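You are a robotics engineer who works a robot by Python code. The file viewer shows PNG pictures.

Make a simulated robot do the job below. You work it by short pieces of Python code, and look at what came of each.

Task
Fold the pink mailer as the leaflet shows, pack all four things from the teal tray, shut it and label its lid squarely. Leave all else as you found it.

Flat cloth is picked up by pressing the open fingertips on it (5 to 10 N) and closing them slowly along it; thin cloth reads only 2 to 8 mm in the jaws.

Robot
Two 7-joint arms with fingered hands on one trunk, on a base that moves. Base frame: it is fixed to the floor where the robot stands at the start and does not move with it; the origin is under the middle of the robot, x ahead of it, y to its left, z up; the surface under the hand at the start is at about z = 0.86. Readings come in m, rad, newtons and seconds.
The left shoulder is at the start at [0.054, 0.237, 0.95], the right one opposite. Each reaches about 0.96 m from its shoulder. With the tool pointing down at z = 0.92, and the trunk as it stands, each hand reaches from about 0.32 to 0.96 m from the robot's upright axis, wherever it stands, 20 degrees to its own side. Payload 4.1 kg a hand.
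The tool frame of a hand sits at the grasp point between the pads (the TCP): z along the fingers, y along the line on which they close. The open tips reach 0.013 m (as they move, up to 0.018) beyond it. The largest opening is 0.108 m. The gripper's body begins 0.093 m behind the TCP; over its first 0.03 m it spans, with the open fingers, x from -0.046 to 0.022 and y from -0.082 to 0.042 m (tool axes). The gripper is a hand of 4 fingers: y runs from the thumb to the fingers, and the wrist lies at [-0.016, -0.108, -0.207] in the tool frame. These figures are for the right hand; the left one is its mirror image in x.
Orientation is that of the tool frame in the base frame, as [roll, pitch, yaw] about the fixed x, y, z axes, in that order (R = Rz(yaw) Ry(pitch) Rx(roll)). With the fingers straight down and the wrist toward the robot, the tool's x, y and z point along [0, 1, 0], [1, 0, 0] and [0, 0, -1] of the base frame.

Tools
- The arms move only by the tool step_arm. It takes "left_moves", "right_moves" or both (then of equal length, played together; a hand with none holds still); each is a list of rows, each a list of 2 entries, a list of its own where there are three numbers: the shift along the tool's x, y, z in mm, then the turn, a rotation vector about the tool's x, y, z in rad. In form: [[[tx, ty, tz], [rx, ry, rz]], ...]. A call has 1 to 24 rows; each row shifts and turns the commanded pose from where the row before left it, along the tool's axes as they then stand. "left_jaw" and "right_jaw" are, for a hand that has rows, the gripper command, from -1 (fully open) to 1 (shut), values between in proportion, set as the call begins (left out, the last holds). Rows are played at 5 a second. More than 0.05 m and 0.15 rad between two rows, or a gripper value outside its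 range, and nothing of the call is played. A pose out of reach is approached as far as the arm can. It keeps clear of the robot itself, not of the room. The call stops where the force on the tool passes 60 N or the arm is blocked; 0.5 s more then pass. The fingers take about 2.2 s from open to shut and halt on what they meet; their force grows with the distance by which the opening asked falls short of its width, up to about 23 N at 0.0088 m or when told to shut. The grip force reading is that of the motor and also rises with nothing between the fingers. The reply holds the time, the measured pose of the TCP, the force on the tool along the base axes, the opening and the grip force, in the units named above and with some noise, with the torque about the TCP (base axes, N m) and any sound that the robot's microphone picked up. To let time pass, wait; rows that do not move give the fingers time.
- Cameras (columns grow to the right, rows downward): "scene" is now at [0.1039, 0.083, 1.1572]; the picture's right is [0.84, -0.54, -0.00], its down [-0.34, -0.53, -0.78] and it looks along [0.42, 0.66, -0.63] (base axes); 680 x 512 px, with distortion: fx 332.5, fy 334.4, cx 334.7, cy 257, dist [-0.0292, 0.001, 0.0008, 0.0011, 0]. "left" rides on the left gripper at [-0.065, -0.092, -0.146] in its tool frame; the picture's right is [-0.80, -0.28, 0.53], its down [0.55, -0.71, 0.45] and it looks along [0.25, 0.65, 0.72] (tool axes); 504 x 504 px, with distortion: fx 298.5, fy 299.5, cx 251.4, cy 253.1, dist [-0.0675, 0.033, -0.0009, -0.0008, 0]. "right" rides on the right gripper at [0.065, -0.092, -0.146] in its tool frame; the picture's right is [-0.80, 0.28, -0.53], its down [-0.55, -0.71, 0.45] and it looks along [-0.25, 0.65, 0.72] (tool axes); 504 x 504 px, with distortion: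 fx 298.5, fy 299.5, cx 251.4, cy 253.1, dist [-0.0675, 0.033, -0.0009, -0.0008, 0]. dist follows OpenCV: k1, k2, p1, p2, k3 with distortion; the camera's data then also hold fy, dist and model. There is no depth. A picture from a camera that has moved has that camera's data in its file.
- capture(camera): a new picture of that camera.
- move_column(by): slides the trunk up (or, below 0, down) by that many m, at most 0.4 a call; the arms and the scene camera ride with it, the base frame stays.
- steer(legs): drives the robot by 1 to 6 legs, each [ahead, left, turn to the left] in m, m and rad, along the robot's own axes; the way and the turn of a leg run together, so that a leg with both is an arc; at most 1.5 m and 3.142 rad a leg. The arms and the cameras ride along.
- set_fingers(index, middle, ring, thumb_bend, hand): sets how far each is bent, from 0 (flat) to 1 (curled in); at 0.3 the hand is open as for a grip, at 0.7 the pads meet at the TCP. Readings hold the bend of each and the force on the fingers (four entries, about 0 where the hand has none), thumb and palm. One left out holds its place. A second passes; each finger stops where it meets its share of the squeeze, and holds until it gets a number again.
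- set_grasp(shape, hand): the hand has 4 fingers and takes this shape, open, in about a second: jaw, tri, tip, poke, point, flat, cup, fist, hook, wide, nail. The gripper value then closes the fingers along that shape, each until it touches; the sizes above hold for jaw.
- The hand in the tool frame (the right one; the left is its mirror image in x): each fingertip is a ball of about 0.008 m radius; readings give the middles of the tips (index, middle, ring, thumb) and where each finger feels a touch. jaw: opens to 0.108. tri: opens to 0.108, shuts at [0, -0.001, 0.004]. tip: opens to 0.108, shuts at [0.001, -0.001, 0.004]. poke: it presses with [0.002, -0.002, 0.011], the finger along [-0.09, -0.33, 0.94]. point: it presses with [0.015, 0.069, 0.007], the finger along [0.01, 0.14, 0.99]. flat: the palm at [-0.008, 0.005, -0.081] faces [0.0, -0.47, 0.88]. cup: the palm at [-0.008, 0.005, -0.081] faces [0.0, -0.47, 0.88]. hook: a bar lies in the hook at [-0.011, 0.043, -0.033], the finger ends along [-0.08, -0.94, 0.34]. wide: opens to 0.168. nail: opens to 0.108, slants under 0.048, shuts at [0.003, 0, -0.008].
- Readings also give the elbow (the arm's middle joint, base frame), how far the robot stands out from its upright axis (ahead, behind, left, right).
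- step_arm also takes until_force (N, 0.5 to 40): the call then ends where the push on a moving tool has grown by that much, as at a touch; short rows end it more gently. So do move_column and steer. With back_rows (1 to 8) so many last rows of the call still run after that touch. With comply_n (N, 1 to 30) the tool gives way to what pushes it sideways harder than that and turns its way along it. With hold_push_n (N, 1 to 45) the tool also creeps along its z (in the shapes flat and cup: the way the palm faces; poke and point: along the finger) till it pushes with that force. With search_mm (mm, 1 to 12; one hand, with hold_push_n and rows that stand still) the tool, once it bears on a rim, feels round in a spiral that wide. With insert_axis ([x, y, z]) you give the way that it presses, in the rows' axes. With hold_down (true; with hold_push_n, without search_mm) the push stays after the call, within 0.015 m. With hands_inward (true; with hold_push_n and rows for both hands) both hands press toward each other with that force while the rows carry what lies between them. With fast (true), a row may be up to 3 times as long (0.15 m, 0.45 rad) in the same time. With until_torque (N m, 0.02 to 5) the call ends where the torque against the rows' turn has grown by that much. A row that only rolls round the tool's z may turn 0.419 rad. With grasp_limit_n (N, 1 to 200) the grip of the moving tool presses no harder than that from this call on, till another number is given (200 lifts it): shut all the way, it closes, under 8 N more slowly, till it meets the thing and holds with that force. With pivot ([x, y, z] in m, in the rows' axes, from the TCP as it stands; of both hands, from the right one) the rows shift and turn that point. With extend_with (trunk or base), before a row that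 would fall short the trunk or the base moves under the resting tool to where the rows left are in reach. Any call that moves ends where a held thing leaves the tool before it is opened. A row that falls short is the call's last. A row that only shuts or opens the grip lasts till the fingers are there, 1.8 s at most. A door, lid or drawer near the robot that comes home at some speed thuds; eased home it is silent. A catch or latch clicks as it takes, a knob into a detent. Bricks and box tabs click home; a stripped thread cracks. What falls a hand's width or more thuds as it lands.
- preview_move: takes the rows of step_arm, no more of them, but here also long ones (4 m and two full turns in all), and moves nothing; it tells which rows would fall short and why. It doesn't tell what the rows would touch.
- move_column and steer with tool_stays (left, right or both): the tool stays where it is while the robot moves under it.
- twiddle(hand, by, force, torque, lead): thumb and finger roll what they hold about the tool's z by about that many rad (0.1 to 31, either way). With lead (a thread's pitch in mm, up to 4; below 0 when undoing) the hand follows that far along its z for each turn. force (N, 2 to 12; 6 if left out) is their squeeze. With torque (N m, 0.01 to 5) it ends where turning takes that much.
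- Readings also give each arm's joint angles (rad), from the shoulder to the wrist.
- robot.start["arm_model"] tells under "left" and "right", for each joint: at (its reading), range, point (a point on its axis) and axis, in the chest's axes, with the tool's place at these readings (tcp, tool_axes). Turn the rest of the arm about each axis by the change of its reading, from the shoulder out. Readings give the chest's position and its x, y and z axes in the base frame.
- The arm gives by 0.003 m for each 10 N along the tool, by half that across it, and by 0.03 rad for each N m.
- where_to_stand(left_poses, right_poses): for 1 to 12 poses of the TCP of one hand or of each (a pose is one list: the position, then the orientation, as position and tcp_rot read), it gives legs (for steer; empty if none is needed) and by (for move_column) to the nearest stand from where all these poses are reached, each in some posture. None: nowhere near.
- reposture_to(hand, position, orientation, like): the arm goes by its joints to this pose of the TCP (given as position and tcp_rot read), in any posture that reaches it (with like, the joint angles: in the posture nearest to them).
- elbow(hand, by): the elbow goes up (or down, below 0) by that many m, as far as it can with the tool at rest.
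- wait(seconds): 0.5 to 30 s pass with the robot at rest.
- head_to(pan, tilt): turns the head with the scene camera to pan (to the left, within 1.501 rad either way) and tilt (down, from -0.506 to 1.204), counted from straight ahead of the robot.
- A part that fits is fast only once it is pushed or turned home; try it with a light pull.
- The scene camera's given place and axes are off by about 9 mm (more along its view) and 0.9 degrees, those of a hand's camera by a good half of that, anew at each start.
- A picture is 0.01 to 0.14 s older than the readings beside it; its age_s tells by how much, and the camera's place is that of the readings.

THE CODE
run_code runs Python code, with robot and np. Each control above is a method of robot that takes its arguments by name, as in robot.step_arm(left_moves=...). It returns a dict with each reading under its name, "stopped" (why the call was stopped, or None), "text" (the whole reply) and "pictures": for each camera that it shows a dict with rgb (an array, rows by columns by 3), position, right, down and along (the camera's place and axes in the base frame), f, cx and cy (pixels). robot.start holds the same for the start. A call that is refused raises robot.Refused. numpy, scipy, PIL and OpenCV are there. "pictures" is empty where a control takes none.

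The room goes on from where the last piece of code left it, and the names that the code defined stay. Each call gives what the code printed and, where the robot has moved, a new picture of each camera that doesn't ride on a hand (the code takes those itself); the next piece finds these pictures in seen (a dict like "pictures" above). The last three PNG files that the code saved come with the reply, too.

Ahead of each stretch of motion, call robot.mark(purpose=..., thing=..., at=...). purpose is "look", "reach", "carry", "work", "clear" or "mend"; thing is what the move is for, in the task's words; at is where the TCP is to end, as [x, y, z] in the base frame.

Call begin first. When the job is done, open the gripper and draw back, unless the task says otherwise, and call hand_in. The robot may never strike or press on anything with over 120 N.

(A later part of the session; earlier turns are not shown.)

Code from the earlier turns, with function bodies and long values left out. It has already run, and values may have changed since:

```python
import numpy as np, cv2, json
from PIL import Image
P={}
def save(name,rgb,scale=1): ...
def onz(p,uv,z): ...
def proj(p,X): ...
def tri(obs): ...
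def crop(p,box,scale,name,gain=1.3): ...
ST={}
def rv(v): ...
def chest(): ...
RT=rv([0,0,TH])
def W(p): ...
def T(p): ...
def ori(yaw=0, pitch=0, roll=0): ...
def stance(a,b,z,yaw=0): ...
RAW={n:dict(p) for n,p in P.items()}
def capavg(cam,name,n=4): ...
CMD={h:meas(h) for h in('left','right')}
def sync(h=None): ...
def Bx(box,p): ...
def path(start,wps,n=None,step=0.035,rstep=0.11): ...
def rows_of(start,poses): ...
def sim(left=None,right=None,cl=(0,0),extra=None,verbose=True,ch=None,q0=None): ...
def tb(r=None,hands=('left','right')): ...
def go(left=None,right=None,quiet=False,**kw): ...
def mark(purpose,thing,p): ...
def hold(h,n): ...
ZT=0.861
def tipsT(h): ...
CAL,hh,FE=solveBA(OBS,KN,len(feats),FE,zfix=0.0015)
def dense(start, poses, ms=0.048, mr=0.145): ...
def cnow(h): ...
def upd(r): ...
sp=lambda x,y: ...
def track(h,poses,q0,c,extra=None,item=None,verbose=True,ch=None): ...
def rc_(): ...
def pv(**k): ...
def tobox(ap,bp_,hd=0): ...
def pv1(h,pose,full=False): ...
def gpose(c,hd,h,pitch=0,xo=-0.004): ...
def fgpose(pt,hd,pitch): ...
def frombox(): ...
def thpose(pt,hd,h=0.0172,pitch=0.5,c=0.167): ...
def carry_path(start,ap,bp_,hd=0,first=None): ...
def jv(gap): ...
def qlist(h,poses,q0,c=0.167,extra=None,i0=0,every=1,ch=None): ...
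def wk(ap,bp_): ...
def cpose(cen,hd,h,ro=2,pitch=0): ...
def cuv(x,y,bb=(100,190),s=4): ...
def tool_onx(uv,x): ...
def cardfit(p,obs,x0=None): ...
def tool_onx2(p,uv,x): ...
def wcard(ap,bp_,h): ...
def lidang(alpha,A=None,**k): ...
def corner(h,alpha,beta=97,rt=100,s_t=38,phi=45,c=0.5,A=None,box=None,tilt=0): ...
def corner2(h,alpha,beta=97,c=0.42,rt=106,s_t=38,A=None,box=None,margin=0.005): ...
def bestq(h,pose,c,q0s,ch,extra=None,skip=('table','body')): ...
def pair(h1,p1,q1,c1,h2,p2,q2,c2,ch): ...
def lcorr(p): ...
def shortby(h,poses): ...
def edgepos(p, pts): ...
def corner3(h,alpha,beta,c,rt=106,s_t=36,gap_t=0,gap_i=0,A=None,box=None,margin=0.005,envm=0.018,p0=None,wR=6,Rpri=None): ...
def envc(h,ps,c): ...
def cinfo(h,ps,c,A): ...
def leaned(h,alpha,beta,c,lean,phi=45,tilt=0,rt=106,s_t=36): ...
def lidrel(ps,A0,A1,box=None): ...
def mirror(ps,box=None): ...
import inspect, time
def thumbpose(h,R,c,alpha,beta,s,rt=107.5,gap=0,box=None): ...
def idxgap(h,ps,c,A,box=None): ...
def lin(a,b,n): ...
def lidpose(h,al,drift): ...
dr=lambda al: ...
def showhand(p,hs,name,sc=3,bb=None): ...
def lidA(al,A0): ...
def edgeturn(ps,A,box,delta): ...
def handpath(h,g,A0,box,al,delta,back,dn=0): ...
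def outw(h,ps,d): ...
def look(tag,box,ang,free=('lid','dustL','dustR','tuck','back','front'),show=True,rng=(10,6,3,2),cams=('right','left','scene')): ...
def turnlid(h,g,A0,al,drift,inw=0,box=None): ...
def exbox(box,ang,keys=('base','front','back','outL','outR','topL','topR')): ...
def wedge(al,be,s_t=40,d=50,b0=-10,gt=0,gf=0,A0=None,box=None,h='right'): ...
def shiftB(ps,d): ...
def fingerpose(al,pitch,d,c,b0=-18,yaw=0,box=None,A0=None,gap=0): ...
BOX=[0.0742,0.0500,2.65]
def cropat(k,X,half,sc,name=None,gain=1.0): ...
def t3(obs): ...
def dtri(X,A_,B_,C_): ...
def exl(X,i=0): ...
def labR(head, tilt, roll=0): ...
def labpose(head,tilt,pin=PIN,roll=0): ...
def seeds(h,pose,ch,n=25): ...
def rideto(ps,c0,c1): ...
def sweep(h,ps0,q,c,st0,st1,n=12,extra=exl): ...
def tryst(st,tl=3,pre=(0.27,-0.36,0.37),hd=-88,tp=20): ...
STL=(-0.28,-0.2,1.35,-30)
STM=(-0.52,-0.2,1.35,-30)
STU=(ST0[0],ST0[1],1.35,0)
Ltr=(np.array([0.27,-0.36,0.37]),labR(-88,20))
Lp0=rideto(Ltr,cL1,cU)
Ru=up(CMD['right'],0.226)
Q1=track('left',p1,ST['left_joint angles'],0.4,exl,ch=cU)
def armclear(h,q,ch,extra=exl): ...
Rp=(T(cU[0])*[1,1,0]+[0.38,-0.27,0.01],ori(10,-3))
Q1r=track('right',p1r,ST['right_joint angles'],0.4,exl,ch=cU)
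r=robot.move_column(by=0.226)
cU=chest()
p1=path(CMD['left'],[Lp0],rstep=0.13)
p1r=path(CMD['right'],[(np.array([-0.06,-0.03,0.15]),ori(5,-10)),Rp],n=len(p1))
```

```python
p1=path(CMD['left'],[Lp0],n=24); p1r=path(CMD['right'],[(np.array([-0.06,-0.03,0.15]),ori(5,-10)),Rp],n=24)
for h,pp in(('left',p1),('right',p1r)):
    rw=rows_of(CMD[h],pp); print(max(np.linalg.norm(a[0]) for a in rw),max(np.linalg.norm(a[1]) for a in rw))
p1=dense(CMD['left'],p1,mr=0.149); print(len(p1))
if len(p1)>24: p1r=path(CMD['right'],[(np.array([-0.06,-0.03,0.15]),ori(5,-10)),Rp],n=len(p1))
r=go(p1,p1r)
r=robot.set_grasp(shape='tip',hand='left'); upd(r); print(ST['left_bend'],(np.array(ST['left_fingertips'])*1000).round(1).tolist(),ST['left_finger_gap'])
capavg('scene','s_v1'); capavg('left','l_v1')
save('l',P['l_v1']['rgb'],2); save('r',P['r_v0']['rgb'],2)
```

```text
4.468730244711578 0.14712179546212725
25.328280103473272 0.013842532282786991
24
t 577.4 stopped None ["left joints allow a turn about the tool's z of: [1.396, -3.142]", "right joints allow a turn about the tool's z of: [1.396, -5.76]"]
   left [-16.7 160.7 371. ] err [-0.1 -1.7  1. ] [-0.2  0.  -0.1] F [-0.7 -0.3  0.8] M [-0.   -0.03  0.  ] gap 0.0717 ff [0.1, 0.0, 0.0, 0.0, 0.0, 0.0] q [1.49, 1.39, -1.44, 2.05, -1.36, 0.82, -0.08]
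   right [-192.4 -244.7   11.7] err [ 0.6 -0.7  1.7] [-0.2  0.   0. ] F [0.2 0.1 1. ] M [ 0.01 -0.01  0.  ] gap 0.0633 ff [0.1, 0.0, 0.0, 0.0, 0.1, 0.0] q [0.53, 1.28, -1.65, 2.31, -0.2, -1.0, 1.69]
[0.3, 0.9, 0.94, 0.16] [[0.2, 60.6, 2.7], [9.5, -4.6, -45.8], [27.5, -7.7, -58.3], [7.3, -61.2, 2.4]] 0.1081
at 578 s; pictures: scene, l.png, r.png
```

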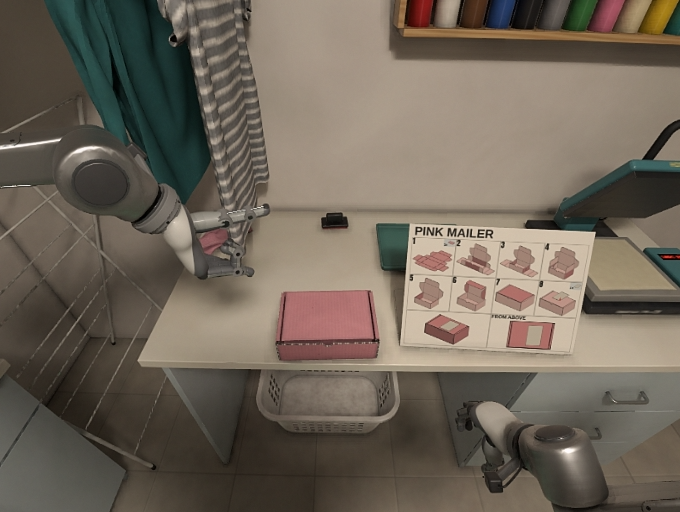

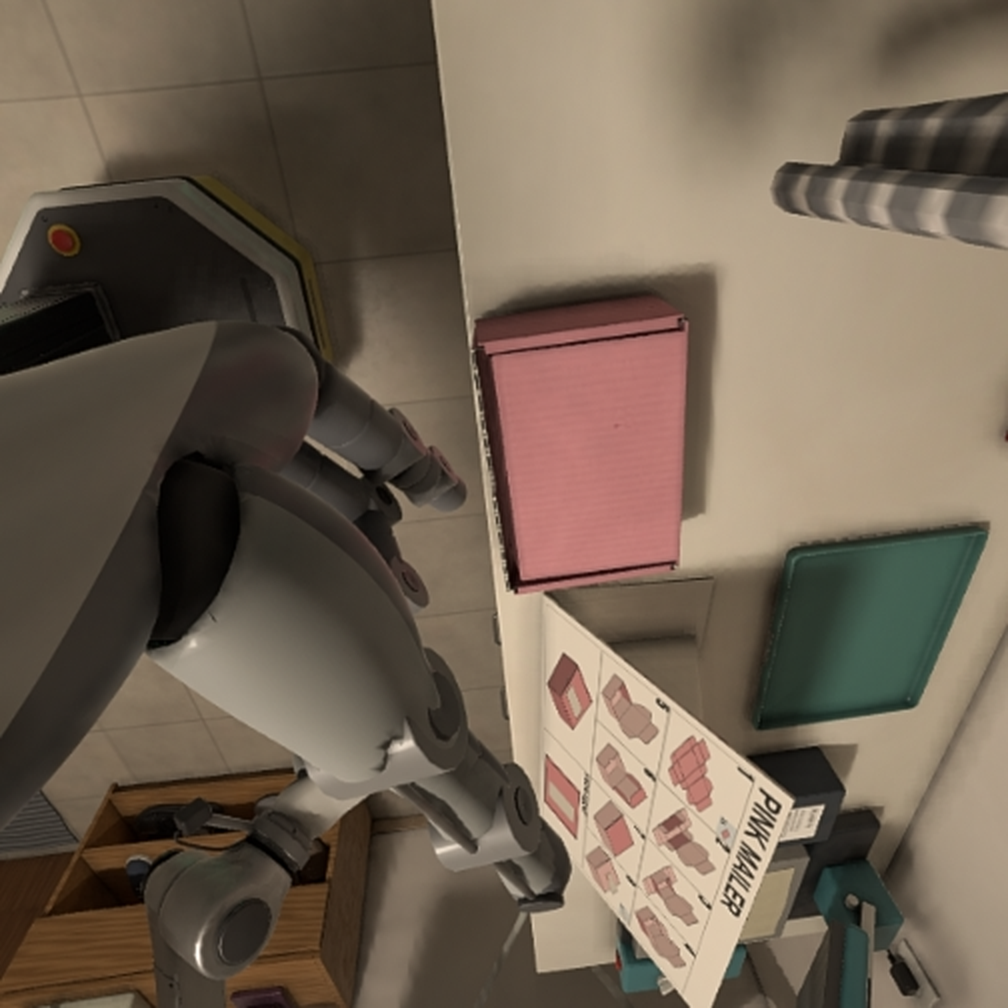

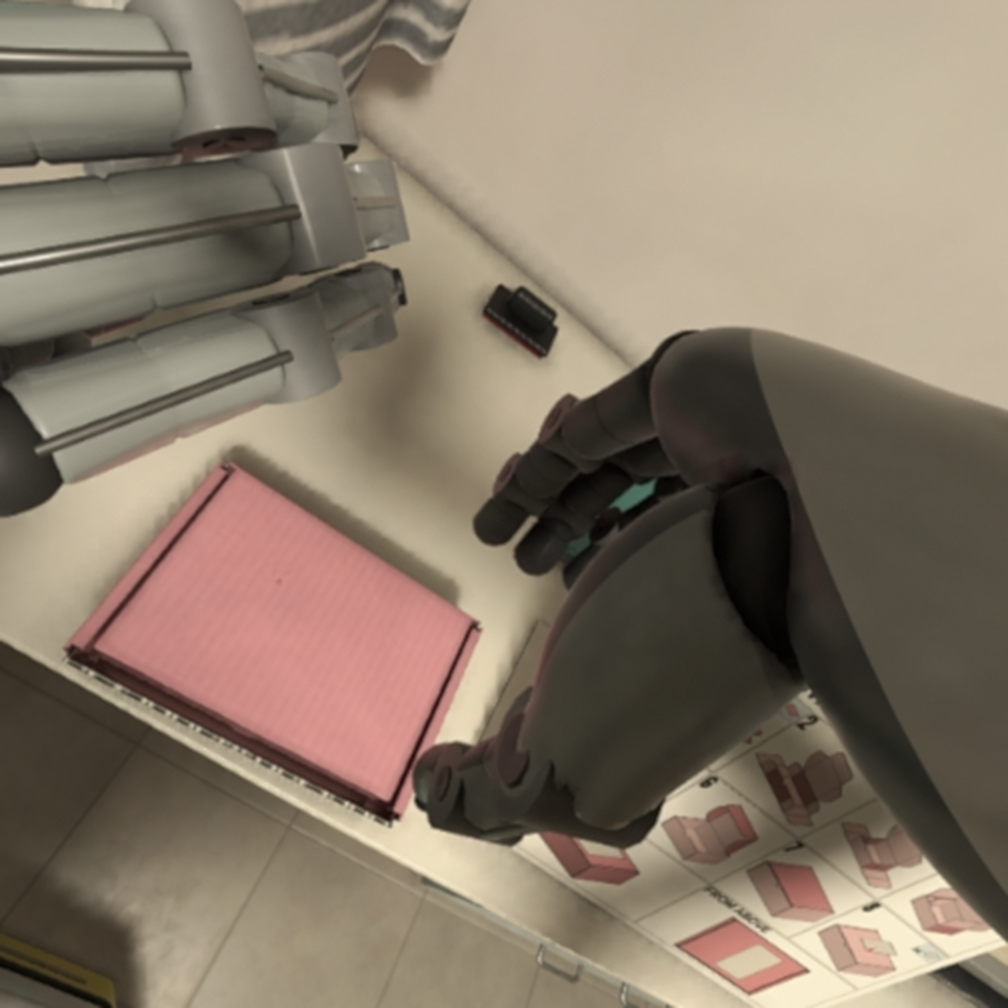

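```python
import linecache
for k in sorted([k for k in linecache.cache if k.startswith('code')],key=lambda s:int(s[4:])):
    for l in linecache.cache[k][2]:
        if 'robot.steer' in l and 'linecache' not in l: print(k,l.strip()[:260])
print(np.round(T(onz(P['l_v1'],np.array([(150,387),(58,394),(182,412)]),0.0)),2),np.round(T(onz(P['l_v1'],np.array([(150,387),(58,394),(182,412)]),0.6)),2))
print(ST['robot x, y, heading'],np.round(T(np.r_[ST['robot x, y, heading'][:2],0]),3),np.degrees(ST['robot x, y, heading'][2]-np.arctan2(RT[1,0],RT[0,0])))
for h in('left','right'):
    q=np.array(ST[h+'_joint angles']); c=0.0 if h=='left' else .4
    print(h,'leg1',sweep(h,CMD[h],q,c,STU,STM),'|| leg2',sweep(h,rideto(CMD[h],stance(*STU),stance(*STM)),q,c,STM,STL))
```

```text
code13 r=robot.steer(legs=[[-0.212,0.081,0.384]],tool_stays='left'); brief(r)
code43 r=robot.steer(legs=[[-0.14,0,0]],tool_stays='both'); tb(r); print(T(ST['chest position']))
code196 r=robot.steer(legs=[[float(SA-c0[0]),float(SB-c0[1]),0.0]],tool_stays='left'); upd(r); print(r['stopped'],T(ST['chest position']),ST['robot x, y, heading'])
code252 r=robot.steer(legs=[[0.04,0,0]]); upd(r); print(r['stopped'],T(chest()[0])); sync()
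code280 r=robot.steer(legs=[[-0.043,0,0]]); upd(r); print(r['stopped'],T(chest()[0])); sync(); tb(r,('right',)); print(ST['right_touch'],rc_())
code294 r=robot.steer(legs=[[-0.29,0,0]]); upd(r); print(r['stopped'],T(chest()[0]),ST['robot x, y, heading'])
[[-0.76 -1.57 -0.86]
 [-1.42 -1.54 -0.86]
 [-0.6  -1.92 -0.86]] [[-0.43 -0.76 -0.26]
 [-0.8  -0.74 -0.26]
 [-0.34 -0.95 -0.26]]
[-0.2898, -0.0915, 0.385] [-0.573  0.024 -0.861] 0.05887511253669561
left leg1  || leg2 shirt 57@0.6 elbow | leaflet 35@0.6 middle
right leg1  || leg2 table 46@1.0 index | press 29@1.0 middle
at 578 s; pictures: none, as the robot has not moved
```

```python
def legsto(sts):
    cur=np.r_[T(np.r_[ST['robot x, y, heading'][:2],0])[:2],ST['robot x, y, heading'][2]-np.arctan2(RT[1,0],RT[0,0])]; L_=[]
    for a,b,yaw in sts:
        th=np.radians(yaw)-cur[2]; d=rv([0,0,-(cur[2]+th/2)])@np.array([a-cur[0],b-cur[1],0]); d/=np.sinc(th/2/np.pi)
        L_.append([round(float(d[0]),4),round(float(d[1]),4),round(float(th),4)]); cur=np.array([a,b,np.radians(yaw)])
    return L_
lg=legsto([(-0.52,-0.2,-30),(-0.28,-0.2,-30)]); print(lg)
mark('reach','label',Ltr[0])
r=robot.steer(legs=lg); upd(r); sync(); tb(r); print(np.round(T(ST['chest position']),3),np.degrees(ST['robot x, y, heading'][2]-np.arctan2(RT[1,0],RT[0,0])))
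capavg('scene','s_v2'); capavg('left','l_v2')
def drawlab(p,name,sc=2,bb=None,polys=None):
    im=cv2.resize(np.clip(p['rgb']*1.15,0,255).astype(np.uint8),None,fx=sc,fy=sc,interpolation=cv2.INTER_CUBIC).copy()
    for poly in polys or [[(0.284,-0.4925,0.0745),(0.398,-0.4925,0.0745),(0.398,-0.5695,0.0745),(0.284,-0.5695,0.0745)],[(0.315,-0.473,0.073),(0.424,-0.473,0.073),(0.424,-0.591,0.073),(0.315,-0.591,0.073)]]:
        poly=np.array(poly); X=np.concatenate([a+(b-a)*np.linspace(0,1,10)[:,None] for a,b in zip(poly,np.roll(poly,-1,0))]); u=proj(p,W(X))
        cv2.polylines(im,[np.round(((u+.5)*sc-.5)*16).astype(np.int32)],True,(0,255,0),1,cv2.LINE_AA,4)
    if bb: im=im[bb[1]*sc:bb[3]*sc,bb[0]*sc:bb[2]*sc]
    if name: Image.fromarray(im).save(name+'.png')
    return im
drawlab(P['l_v2'],'l'); drawlab(P['s_v2'],'s')
```

```text
[[0.1102, -0.2048, -0.5246], [0.2078, 0.12, 0.0]]
t 582.3 stopped None []
   left [ 269.9 -363.4  371.8] err [0. 0. 0.] [0. 0. 0.] F [-0.8  0.2 -0.4] M [ 0.02 -0.03 -0.02] gap 0.1077 ff [0.1, 0.0, 0.1, 0.1, 0.1, 0.1] q [1.49, 1.39, -1.44, 2.06, -1.36, 0.82, -0.08]
   right [ -83.6 -627.3   11.2] err [0. 0. 0.] [0. 0. 0.] F [-0.4  0.1 -0.5] M [ 0.04  0.   -0.01] gap 0.0633 ff [0.0, 0.1, 0.1, 0.0, 0.1, 0.0] q [0.53, 1.28, -1.65, 2.31, -0.2, -1.0, 1.69]
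[-0.279 -0.206  0.489] -29.792226013779196
at 582 s; pictures: scene, l.png, s.png
```

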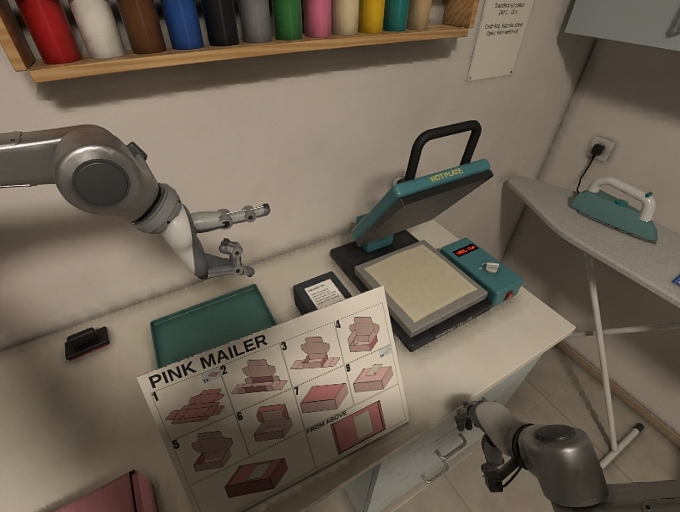

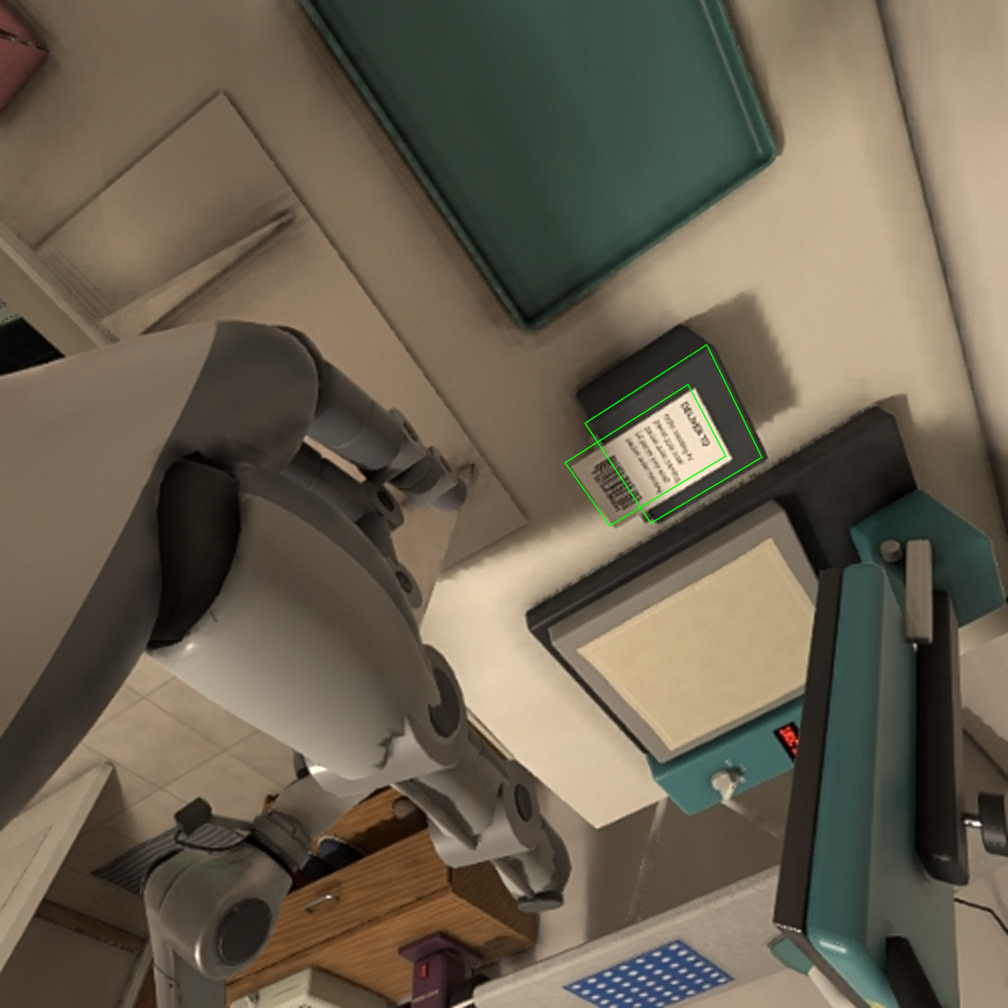

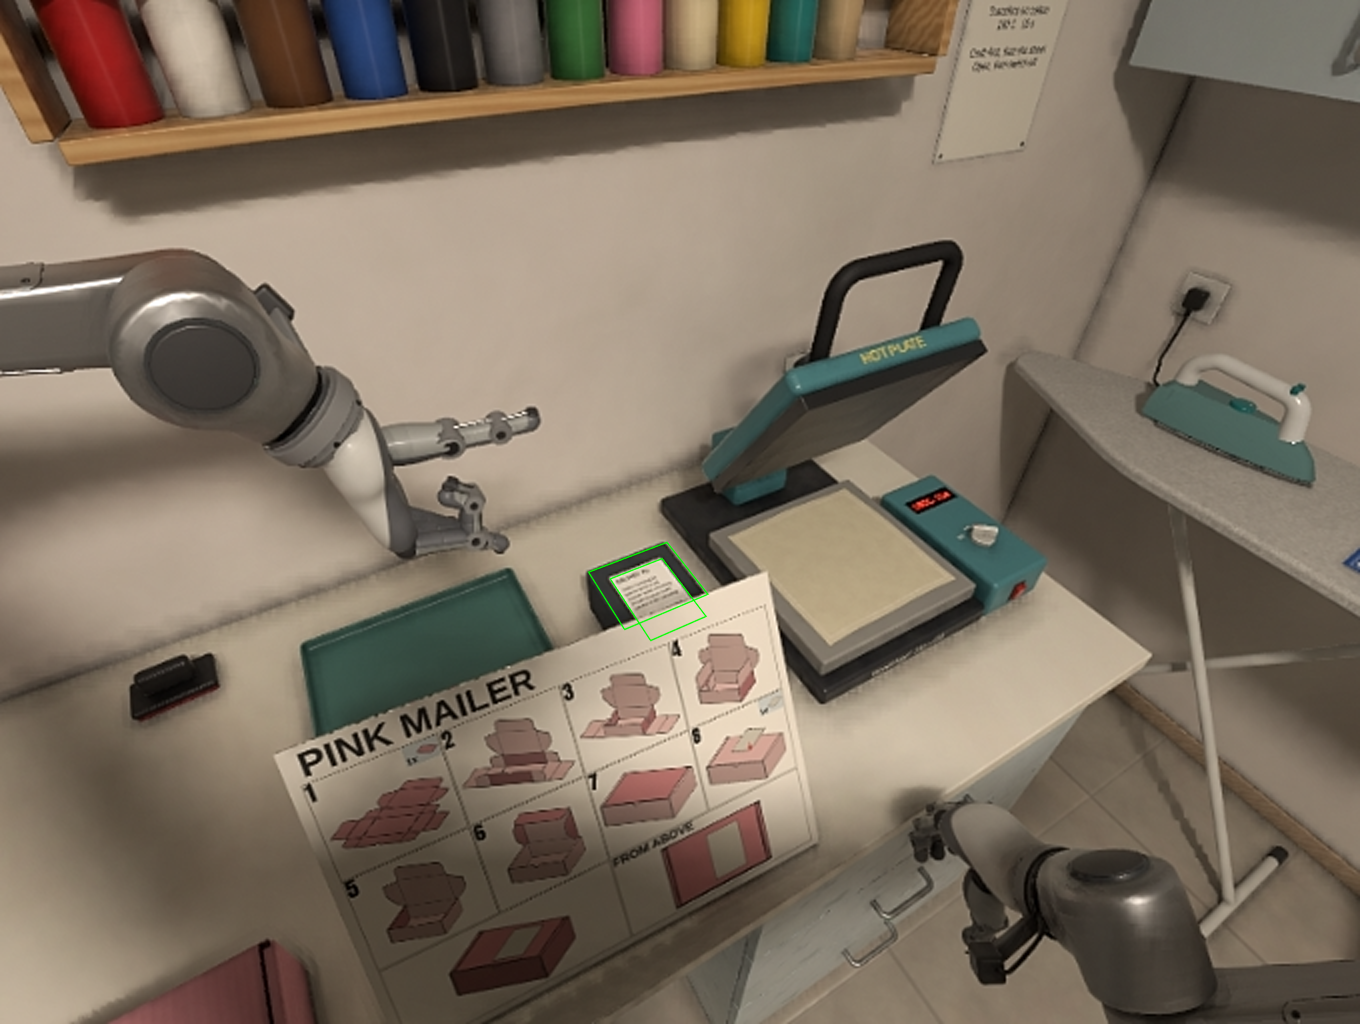

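```python
g2=T(onz(P['l_v2'],np.array([(147,106),(236,234)]),ZT+0.003)); print(np.round(g2*1000))
_exl=exl
def exl(X,i=0):
    o=_exl(X,i); o['gusset2']=dtri(X,np.array([0.04,g2[0,1]+0.01,0]),np.array([g2[0,0]+0.003,g2[0,1],0]),np.array([0.187,g2[0,1],0.266])); return o
G=labpose(-90,3); PRE=(G[0]+[0,0.05,0.003],G[1])
p2=path(CMD['left'],[(np.array([0.297,-0.41,0.2]),labR(-90,10)),PRE],step=0.025)
Q2=track('left',p2,ST['left_joint angles'],0.66,exl); print(armclear('left',Q2[-1],chest(),exl))
if pv(left=p2):
    mark('reach','label',G[0])
    r=go(p2,None,left_jaw=jv(0.036))
    print(ST['left_bend'],(np.array(ST['left_fingertips'])*1000).round(1).tolist(),np.round(np.array(tipsT('left'))*1000,1).tolist()); print(armclear('left',np.array(ST['left_joint angles']),chest(),exl))
    capavg('left','l_v3'); capavg('scene','s_v3'); drawlab(P['l_v3'],'l')
```

```text
[[ 220. -228.    3.]
 [ 201. -484.    3.]]
  n 14 margin 0.48@0 q [ 0.81  0.89 -1.38  1.52 -1.37  0.24 -0.72] elbow [0.25 0.05 0.34] 
     table 19@13 ring | leaflet 29@13 ring | disp 14@13 index | tray 19@13 index | gusset2 39@13 wrist
{'leaflet': (70, 'wrist2'), 'gusset2': (41, 'wrist2')}
every row is in reach
t 585.6 stopped None ["left joints allow a turn about the tool's z of: [0.0, -4.712]"]
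   left [ 293.8 -452.4   75.2] err [ 0.8 -0.5 -1.5] [-0.1  0.2  0.4] F [ 0.8 -0.5 -0.6] M [0.01 0.03 0.03] gap 0.0366 ff [0.1, 0.0, 0.1, 0.1, 0.0, 0.0] q [0.82, 0.9, -1.4, 1.52, -1.39, 0.22, -0.68]
[0.57, 0.93, 0.95, 0.57] [[-0.5, 24.7, 4.2], [9.2, -4.1, -51.9], [26.8, -8.1, -59.7], [2.3, -26.3, 3.2]] [[294.2, -455.4, 50.3], [284.2, -400.9, 82.0], [266.5, -393.4, 86.4], [291.6, -457.0, 101.3]]
{'leaflet': (68, 'wrist2'), 'gusset2': (39, 'wrist2')}
at 586 s; pictures: scene, l.png
```

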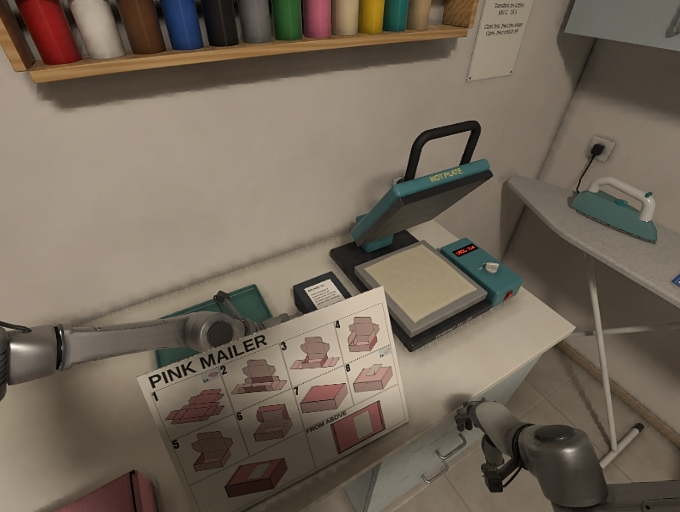

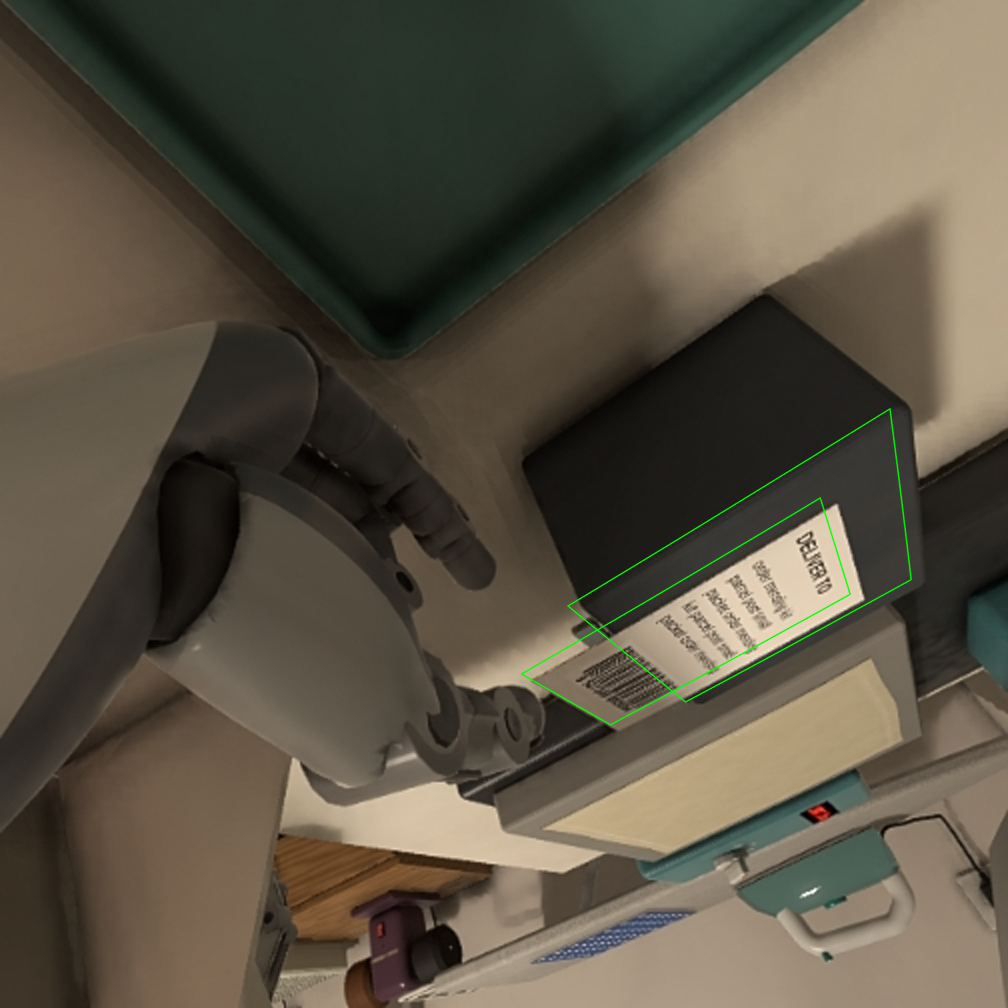

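```python
crop(P['l_v3'],(200,240,450,375),5,'a',1.7); crop(P['l_v2'],(275,155,390,270),9,'b',1.4)
for nm_,p in(('raw',RAW['l_v3']),('cal',P['l_v3']),('lcorr',lcorr(P['l_v3']))): print(nm_,np.round(proj(p,W(np.array(tipsT('left'))[[0,3]])),1).tolist())
print(CAL['left'])
```

```text
raw [[242.8, 284.4], [261.7, 355.9]]
cal [[234.1, 280.9], [251.6, 353.1]]
lcorr [[234.2, 286.2], [251.6, 359.3]]
[ 0.00150464  0.00481484 -0.00573239  0.00458267  0.00287607  0.00286619]
at 586 s; pictures: a.png, b.png
```

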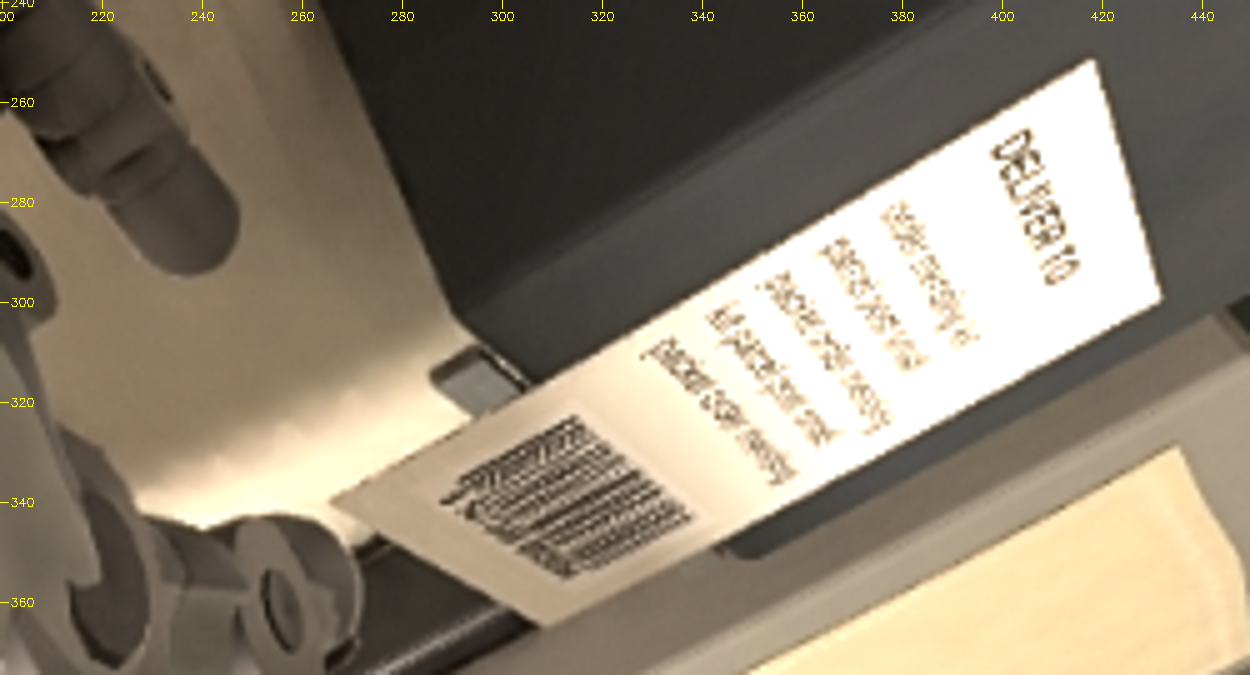

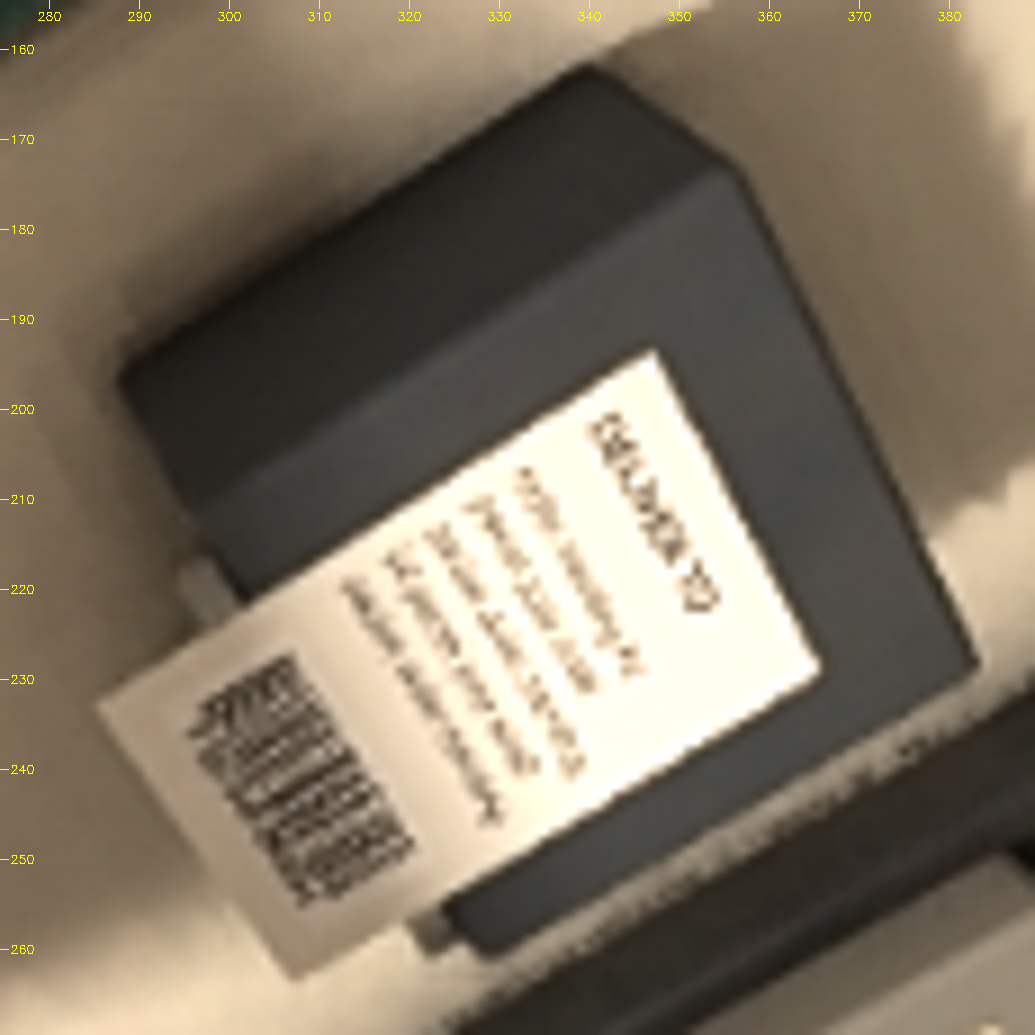

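```python
def lc2(p,du=3.1,dv=2.8,z=0.2):
    q=dict(p); q['position']=np.array(p['position'])-np.array(p['right'])*du*z/298.5-np.array(p['down'])*dv*z/298.5; return q
A_,B_=lc2(P['l_v3']),lc2(P['l_v2']); print(np.round(proj(A_,W(np.array(tipsT('left'))[[0,3]])),1).tolist())
LC={}
for nm_,ua,ub in(('FL',(265.3,339.7),(285,233)),('FR',(308.3,365.3),(307.3,263.6)),('BL',(418.5,251.2),(347.3,193.2)),('BR',(432.2,299.3),(365.8,229.2)),('lipFL',(286,315),(294.3,218.3)),('lipBL',(295.5,309),(297.7,216))):
    X,e=tri([(A_,ua),(B_,ub)]); LC[nm_]=T(X); print(nm_,np.round(T(X)*1000,1),[x.tolist() for x in e])
print(np.linalg.norm(LC['FL']-LC['BL']),np.linalg.norm(LC['FR']-LC['BR']),np.linalg.norm(LC['FL']-LC['FR']),np.linalg.norm(LC['BL']-LC['BR']))
```

```text
[[237.3, 283.8], [255.3, 356.4]]
FL [ 284.8 -495.6   74.3] [[0.9, -0.1], [-0.4, 0.0]]
FR [ 285.6 -570.    76.2] [[1.2, -0.3], [-0.6, 0.1]]
BL [ 401.1 -494.9   75. ] [[-0.1, 0.1], [0.0, -0.0]]
BR [ 400.9 -571.7   75.9] [[-0.4, 0.2], [0.2, -0.1]]
lipFL [ 310.3 -482.3   73.5] [[1.3, -0.3], [-0.5, 0.1]]
lipBL [ 317.2 -482.7   72.7] [[0.5, -0.1], [-0.2, 0.0]]
0.11631455964847251 0.1153244713301474 0.07446992954991666 0.07682851693992793
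at 586 s; pictures: none, as the robot has not moved
```

```python
PIN=np.array([0.2962,-0.5075,0.0768]); G=labpose(-90,3,PIN)
r=go(path(CMD['left'],[G],n=6),None)
print(np.round(np.array(tipsT('left'))*1000,1).tolist(),ST['left_touch'])
capavg('left','l_v4'); crop(P['l_v4'],(180,200,504,440),4,'a',1.5)
```

```text
t 587.8 stopped None ["left joints allow a turn about the tool's z of: [0.0, -4.712]"]
   left [ 295.6 -504.2   75.1] err [ 0.4 -0.7 -0.9] [0.1 0.2 0.4] F [ 0.4 -0.1  0.6] M [-0.01 -0.04  0.01] gap 0.0366 ff [0.1, 0.1, 0.0, 0.0, 0.1, 0.0] q [0.91, 0.79, -1.44, 1.42, -1.43, 0.22, -0.59]
[[296.1, -507.0, 50.2], [286.0, -452.7, 82.0], [268.4, -445.2, 86.5], [293.4, -508.8, 101.2]] None
at 588 s; pictures: scene, a.png
```

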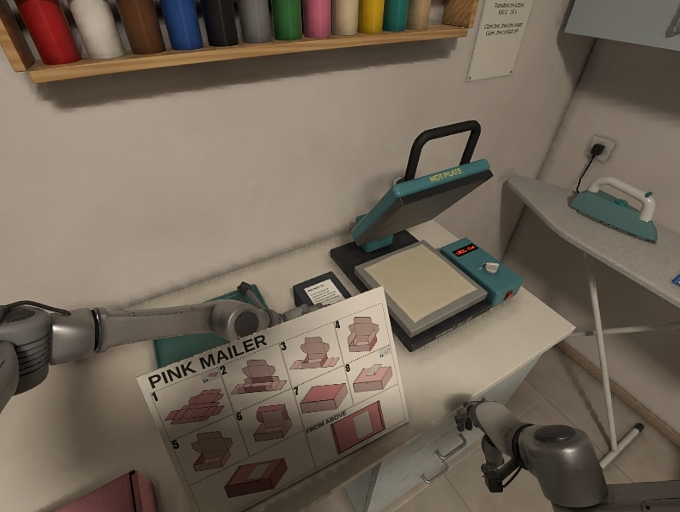

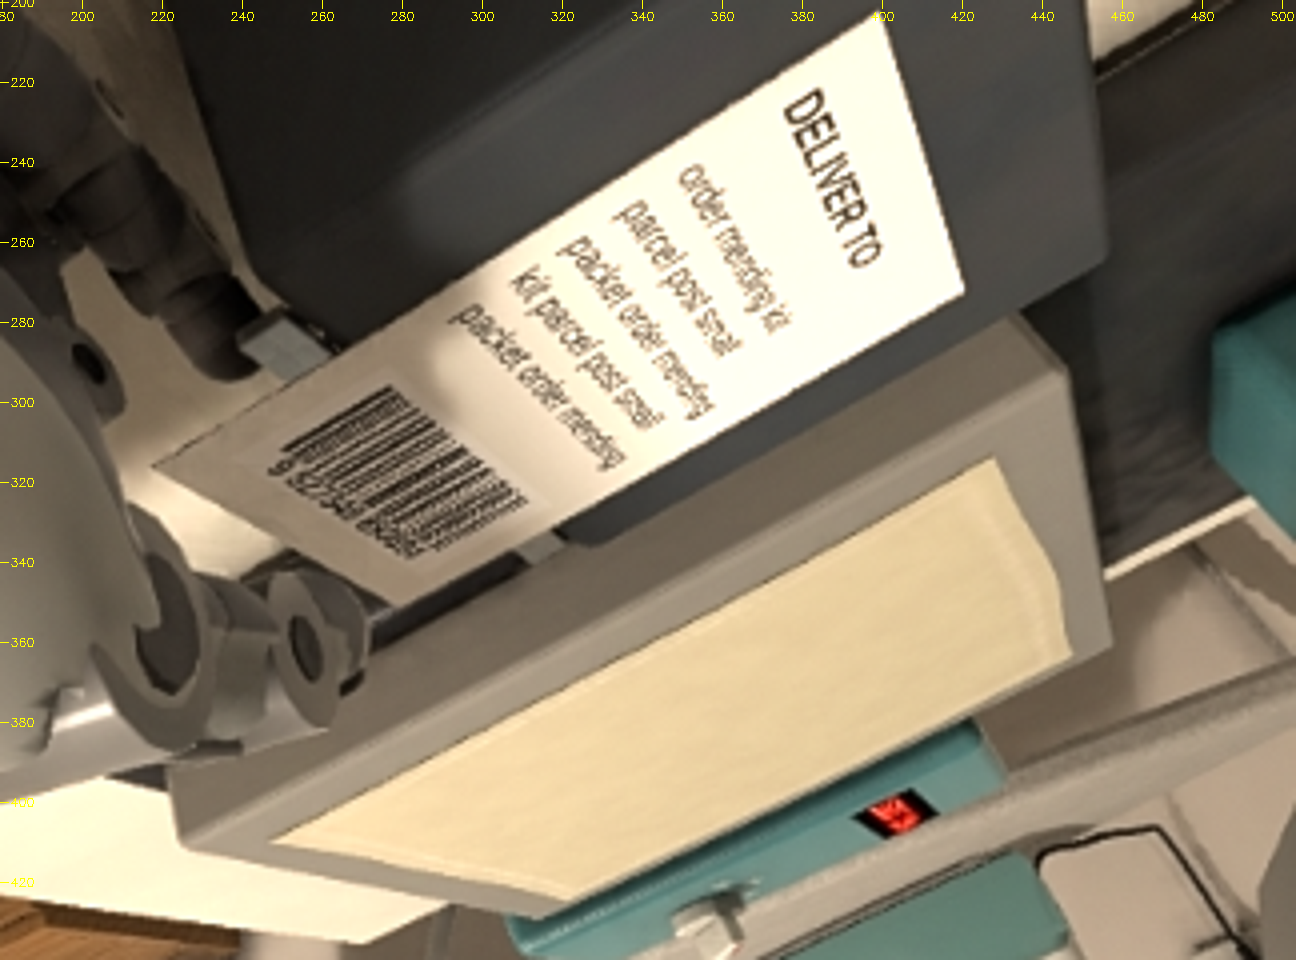

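```python
r=go(hold('left',5),None,left_jaw=1.0,grasp_limit_n=10)
print(np.round(np.array(tipsT('left'))*1000,1).tolist(),ST['left_touch'],ST['left_grasp_force'],(np.array(ST['left_fingertips'])*1000).round(1).tolist())
capavg('left','l_v5'); crop(P['l_v5'],(180,170,504,410),4,'a',1.5)
```

```text
t 590.9 stopped None ["left joints allow a turn about the tool's z of: [0.0, -4.712]"]
   left [ 295.6 -504.5   74.2] err [ 0.4 -1.1 -1.8] [-0.   0.2  0.4] F [-0.9 -0.6  0.5] M [ 0.01  0.05 -0.03] gap 0.0 ff [8.0, 0.1, 0.0, 0.0, 8.4, 0.0] q [0.9, 0.78, -1.43, 1.42, -1.43, 0.23, -0.6]
[[297.3, -509.1, 70.4], [285.7, -443.6, 81.1], [269.0, -435.8, 84.3], [297.0, -508.6, 81.8]] [[-0.0019, -0.0013, 0.0037], None, None, [-0.0012, -0.0022, 0.0026]] 10.3 [[-1.7, 3.5, 4.8], [9.5, -3.7, -61.3], [26.2, -6.4, -69.3], [-1.4, -7.8, 3.7]]
at 591 s; pictures: scene, a.png
```

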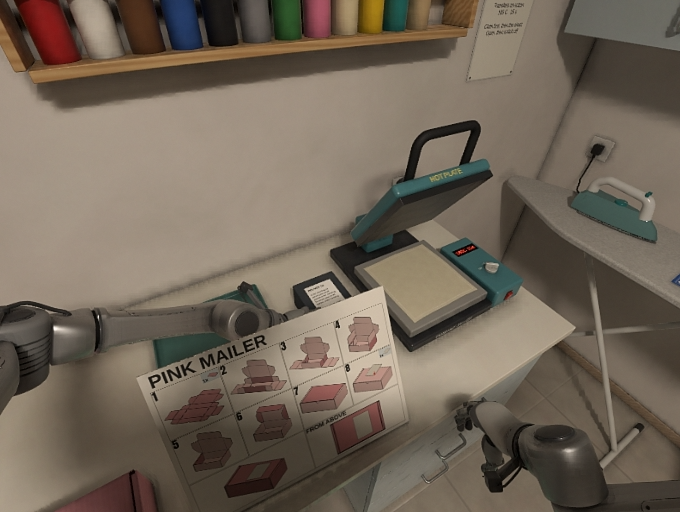

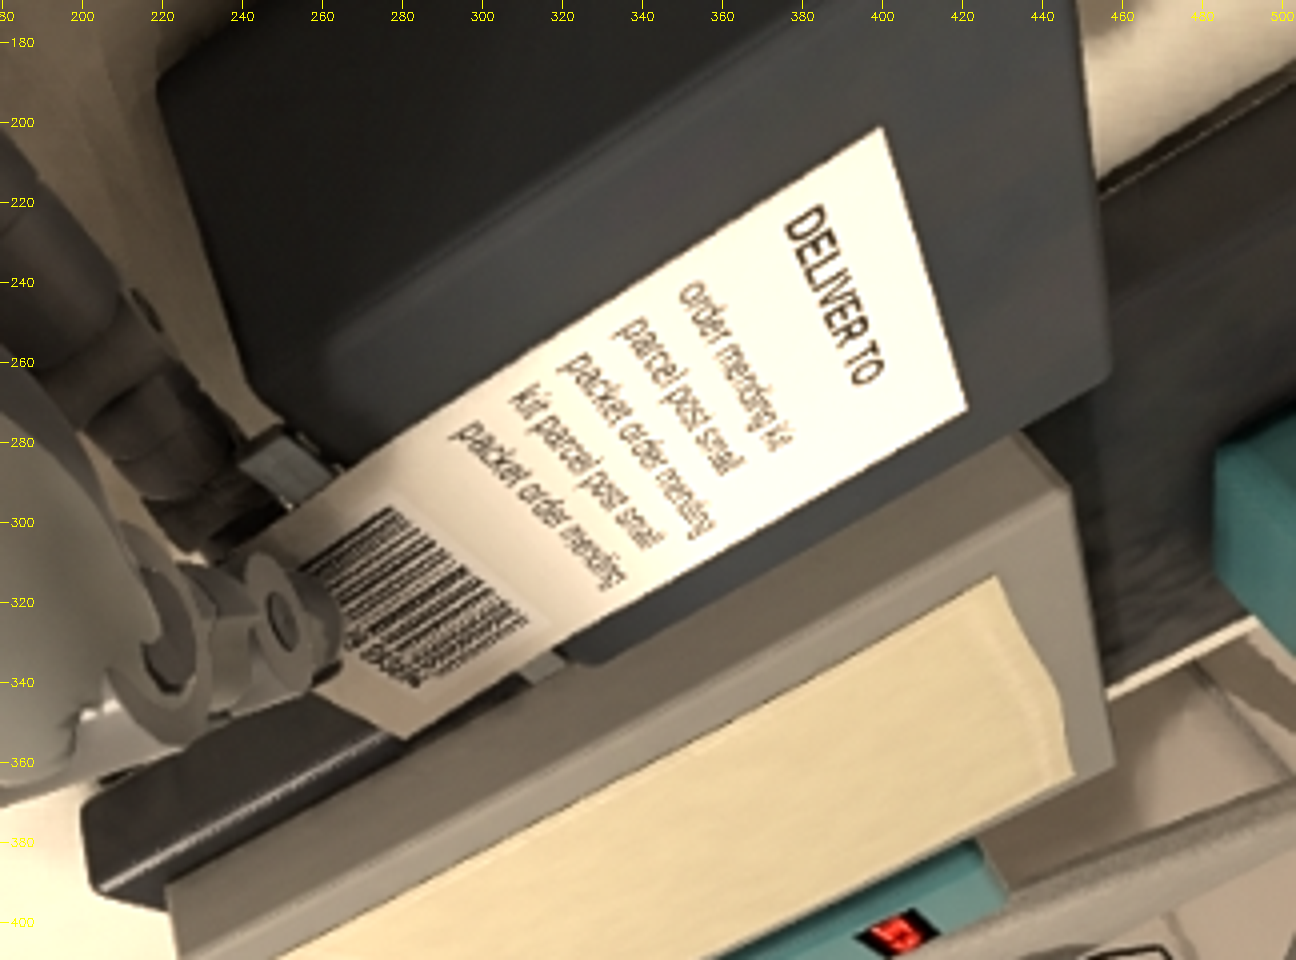

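```python
mark('carry','label',Bx(BOX,[-0.045,0.0,0.11]))
c0_=CMD['left']
r=go([(c0_[0]+np.array([-0.25*z,0,z])/1000,c0_[1]) for z in (1.5,4,7,11,15)],None)
print(np.round(np.array(tipsT('left'))*1000,1).tolist(),ST['left_touch'],ST['left_grasp_force'])
capavg('left','l_v6'); capavg('scene','s_v6'); crop(P['l_v6'],(180,140,504,410),4,'a',1.5)
```

```text
t 592.4 stopped None ["left joints allow a turn about the tool's z of: [0.0, -4.538]"]
   left [ 293.6 -503.6   90.3] err [ 2.1 -0.1 -0.7] [-0.   0.1  0.5] F [ 0.   1.1 -0.2] M [-0.01  0.01  0.02] gap 0.0 ff [8.8, 0.0, 0.0, 0.0, 9.0, 0.1] q [0.97, 0.82, -1.5, 1.47, -1.47, 0.2, -0.48]
[[295.3, -508.2, 86.6], [283.5, -440.4, 96.4], [264.5, -433.4, 98.4], [295.0, -507.7, 97.9]] [[-0.0023, -0.0009, 0.0037], None, None, [-0.0007, -0.0019, 0.0029]] 9.8
at 592 s; pictures: scene, a.png
```

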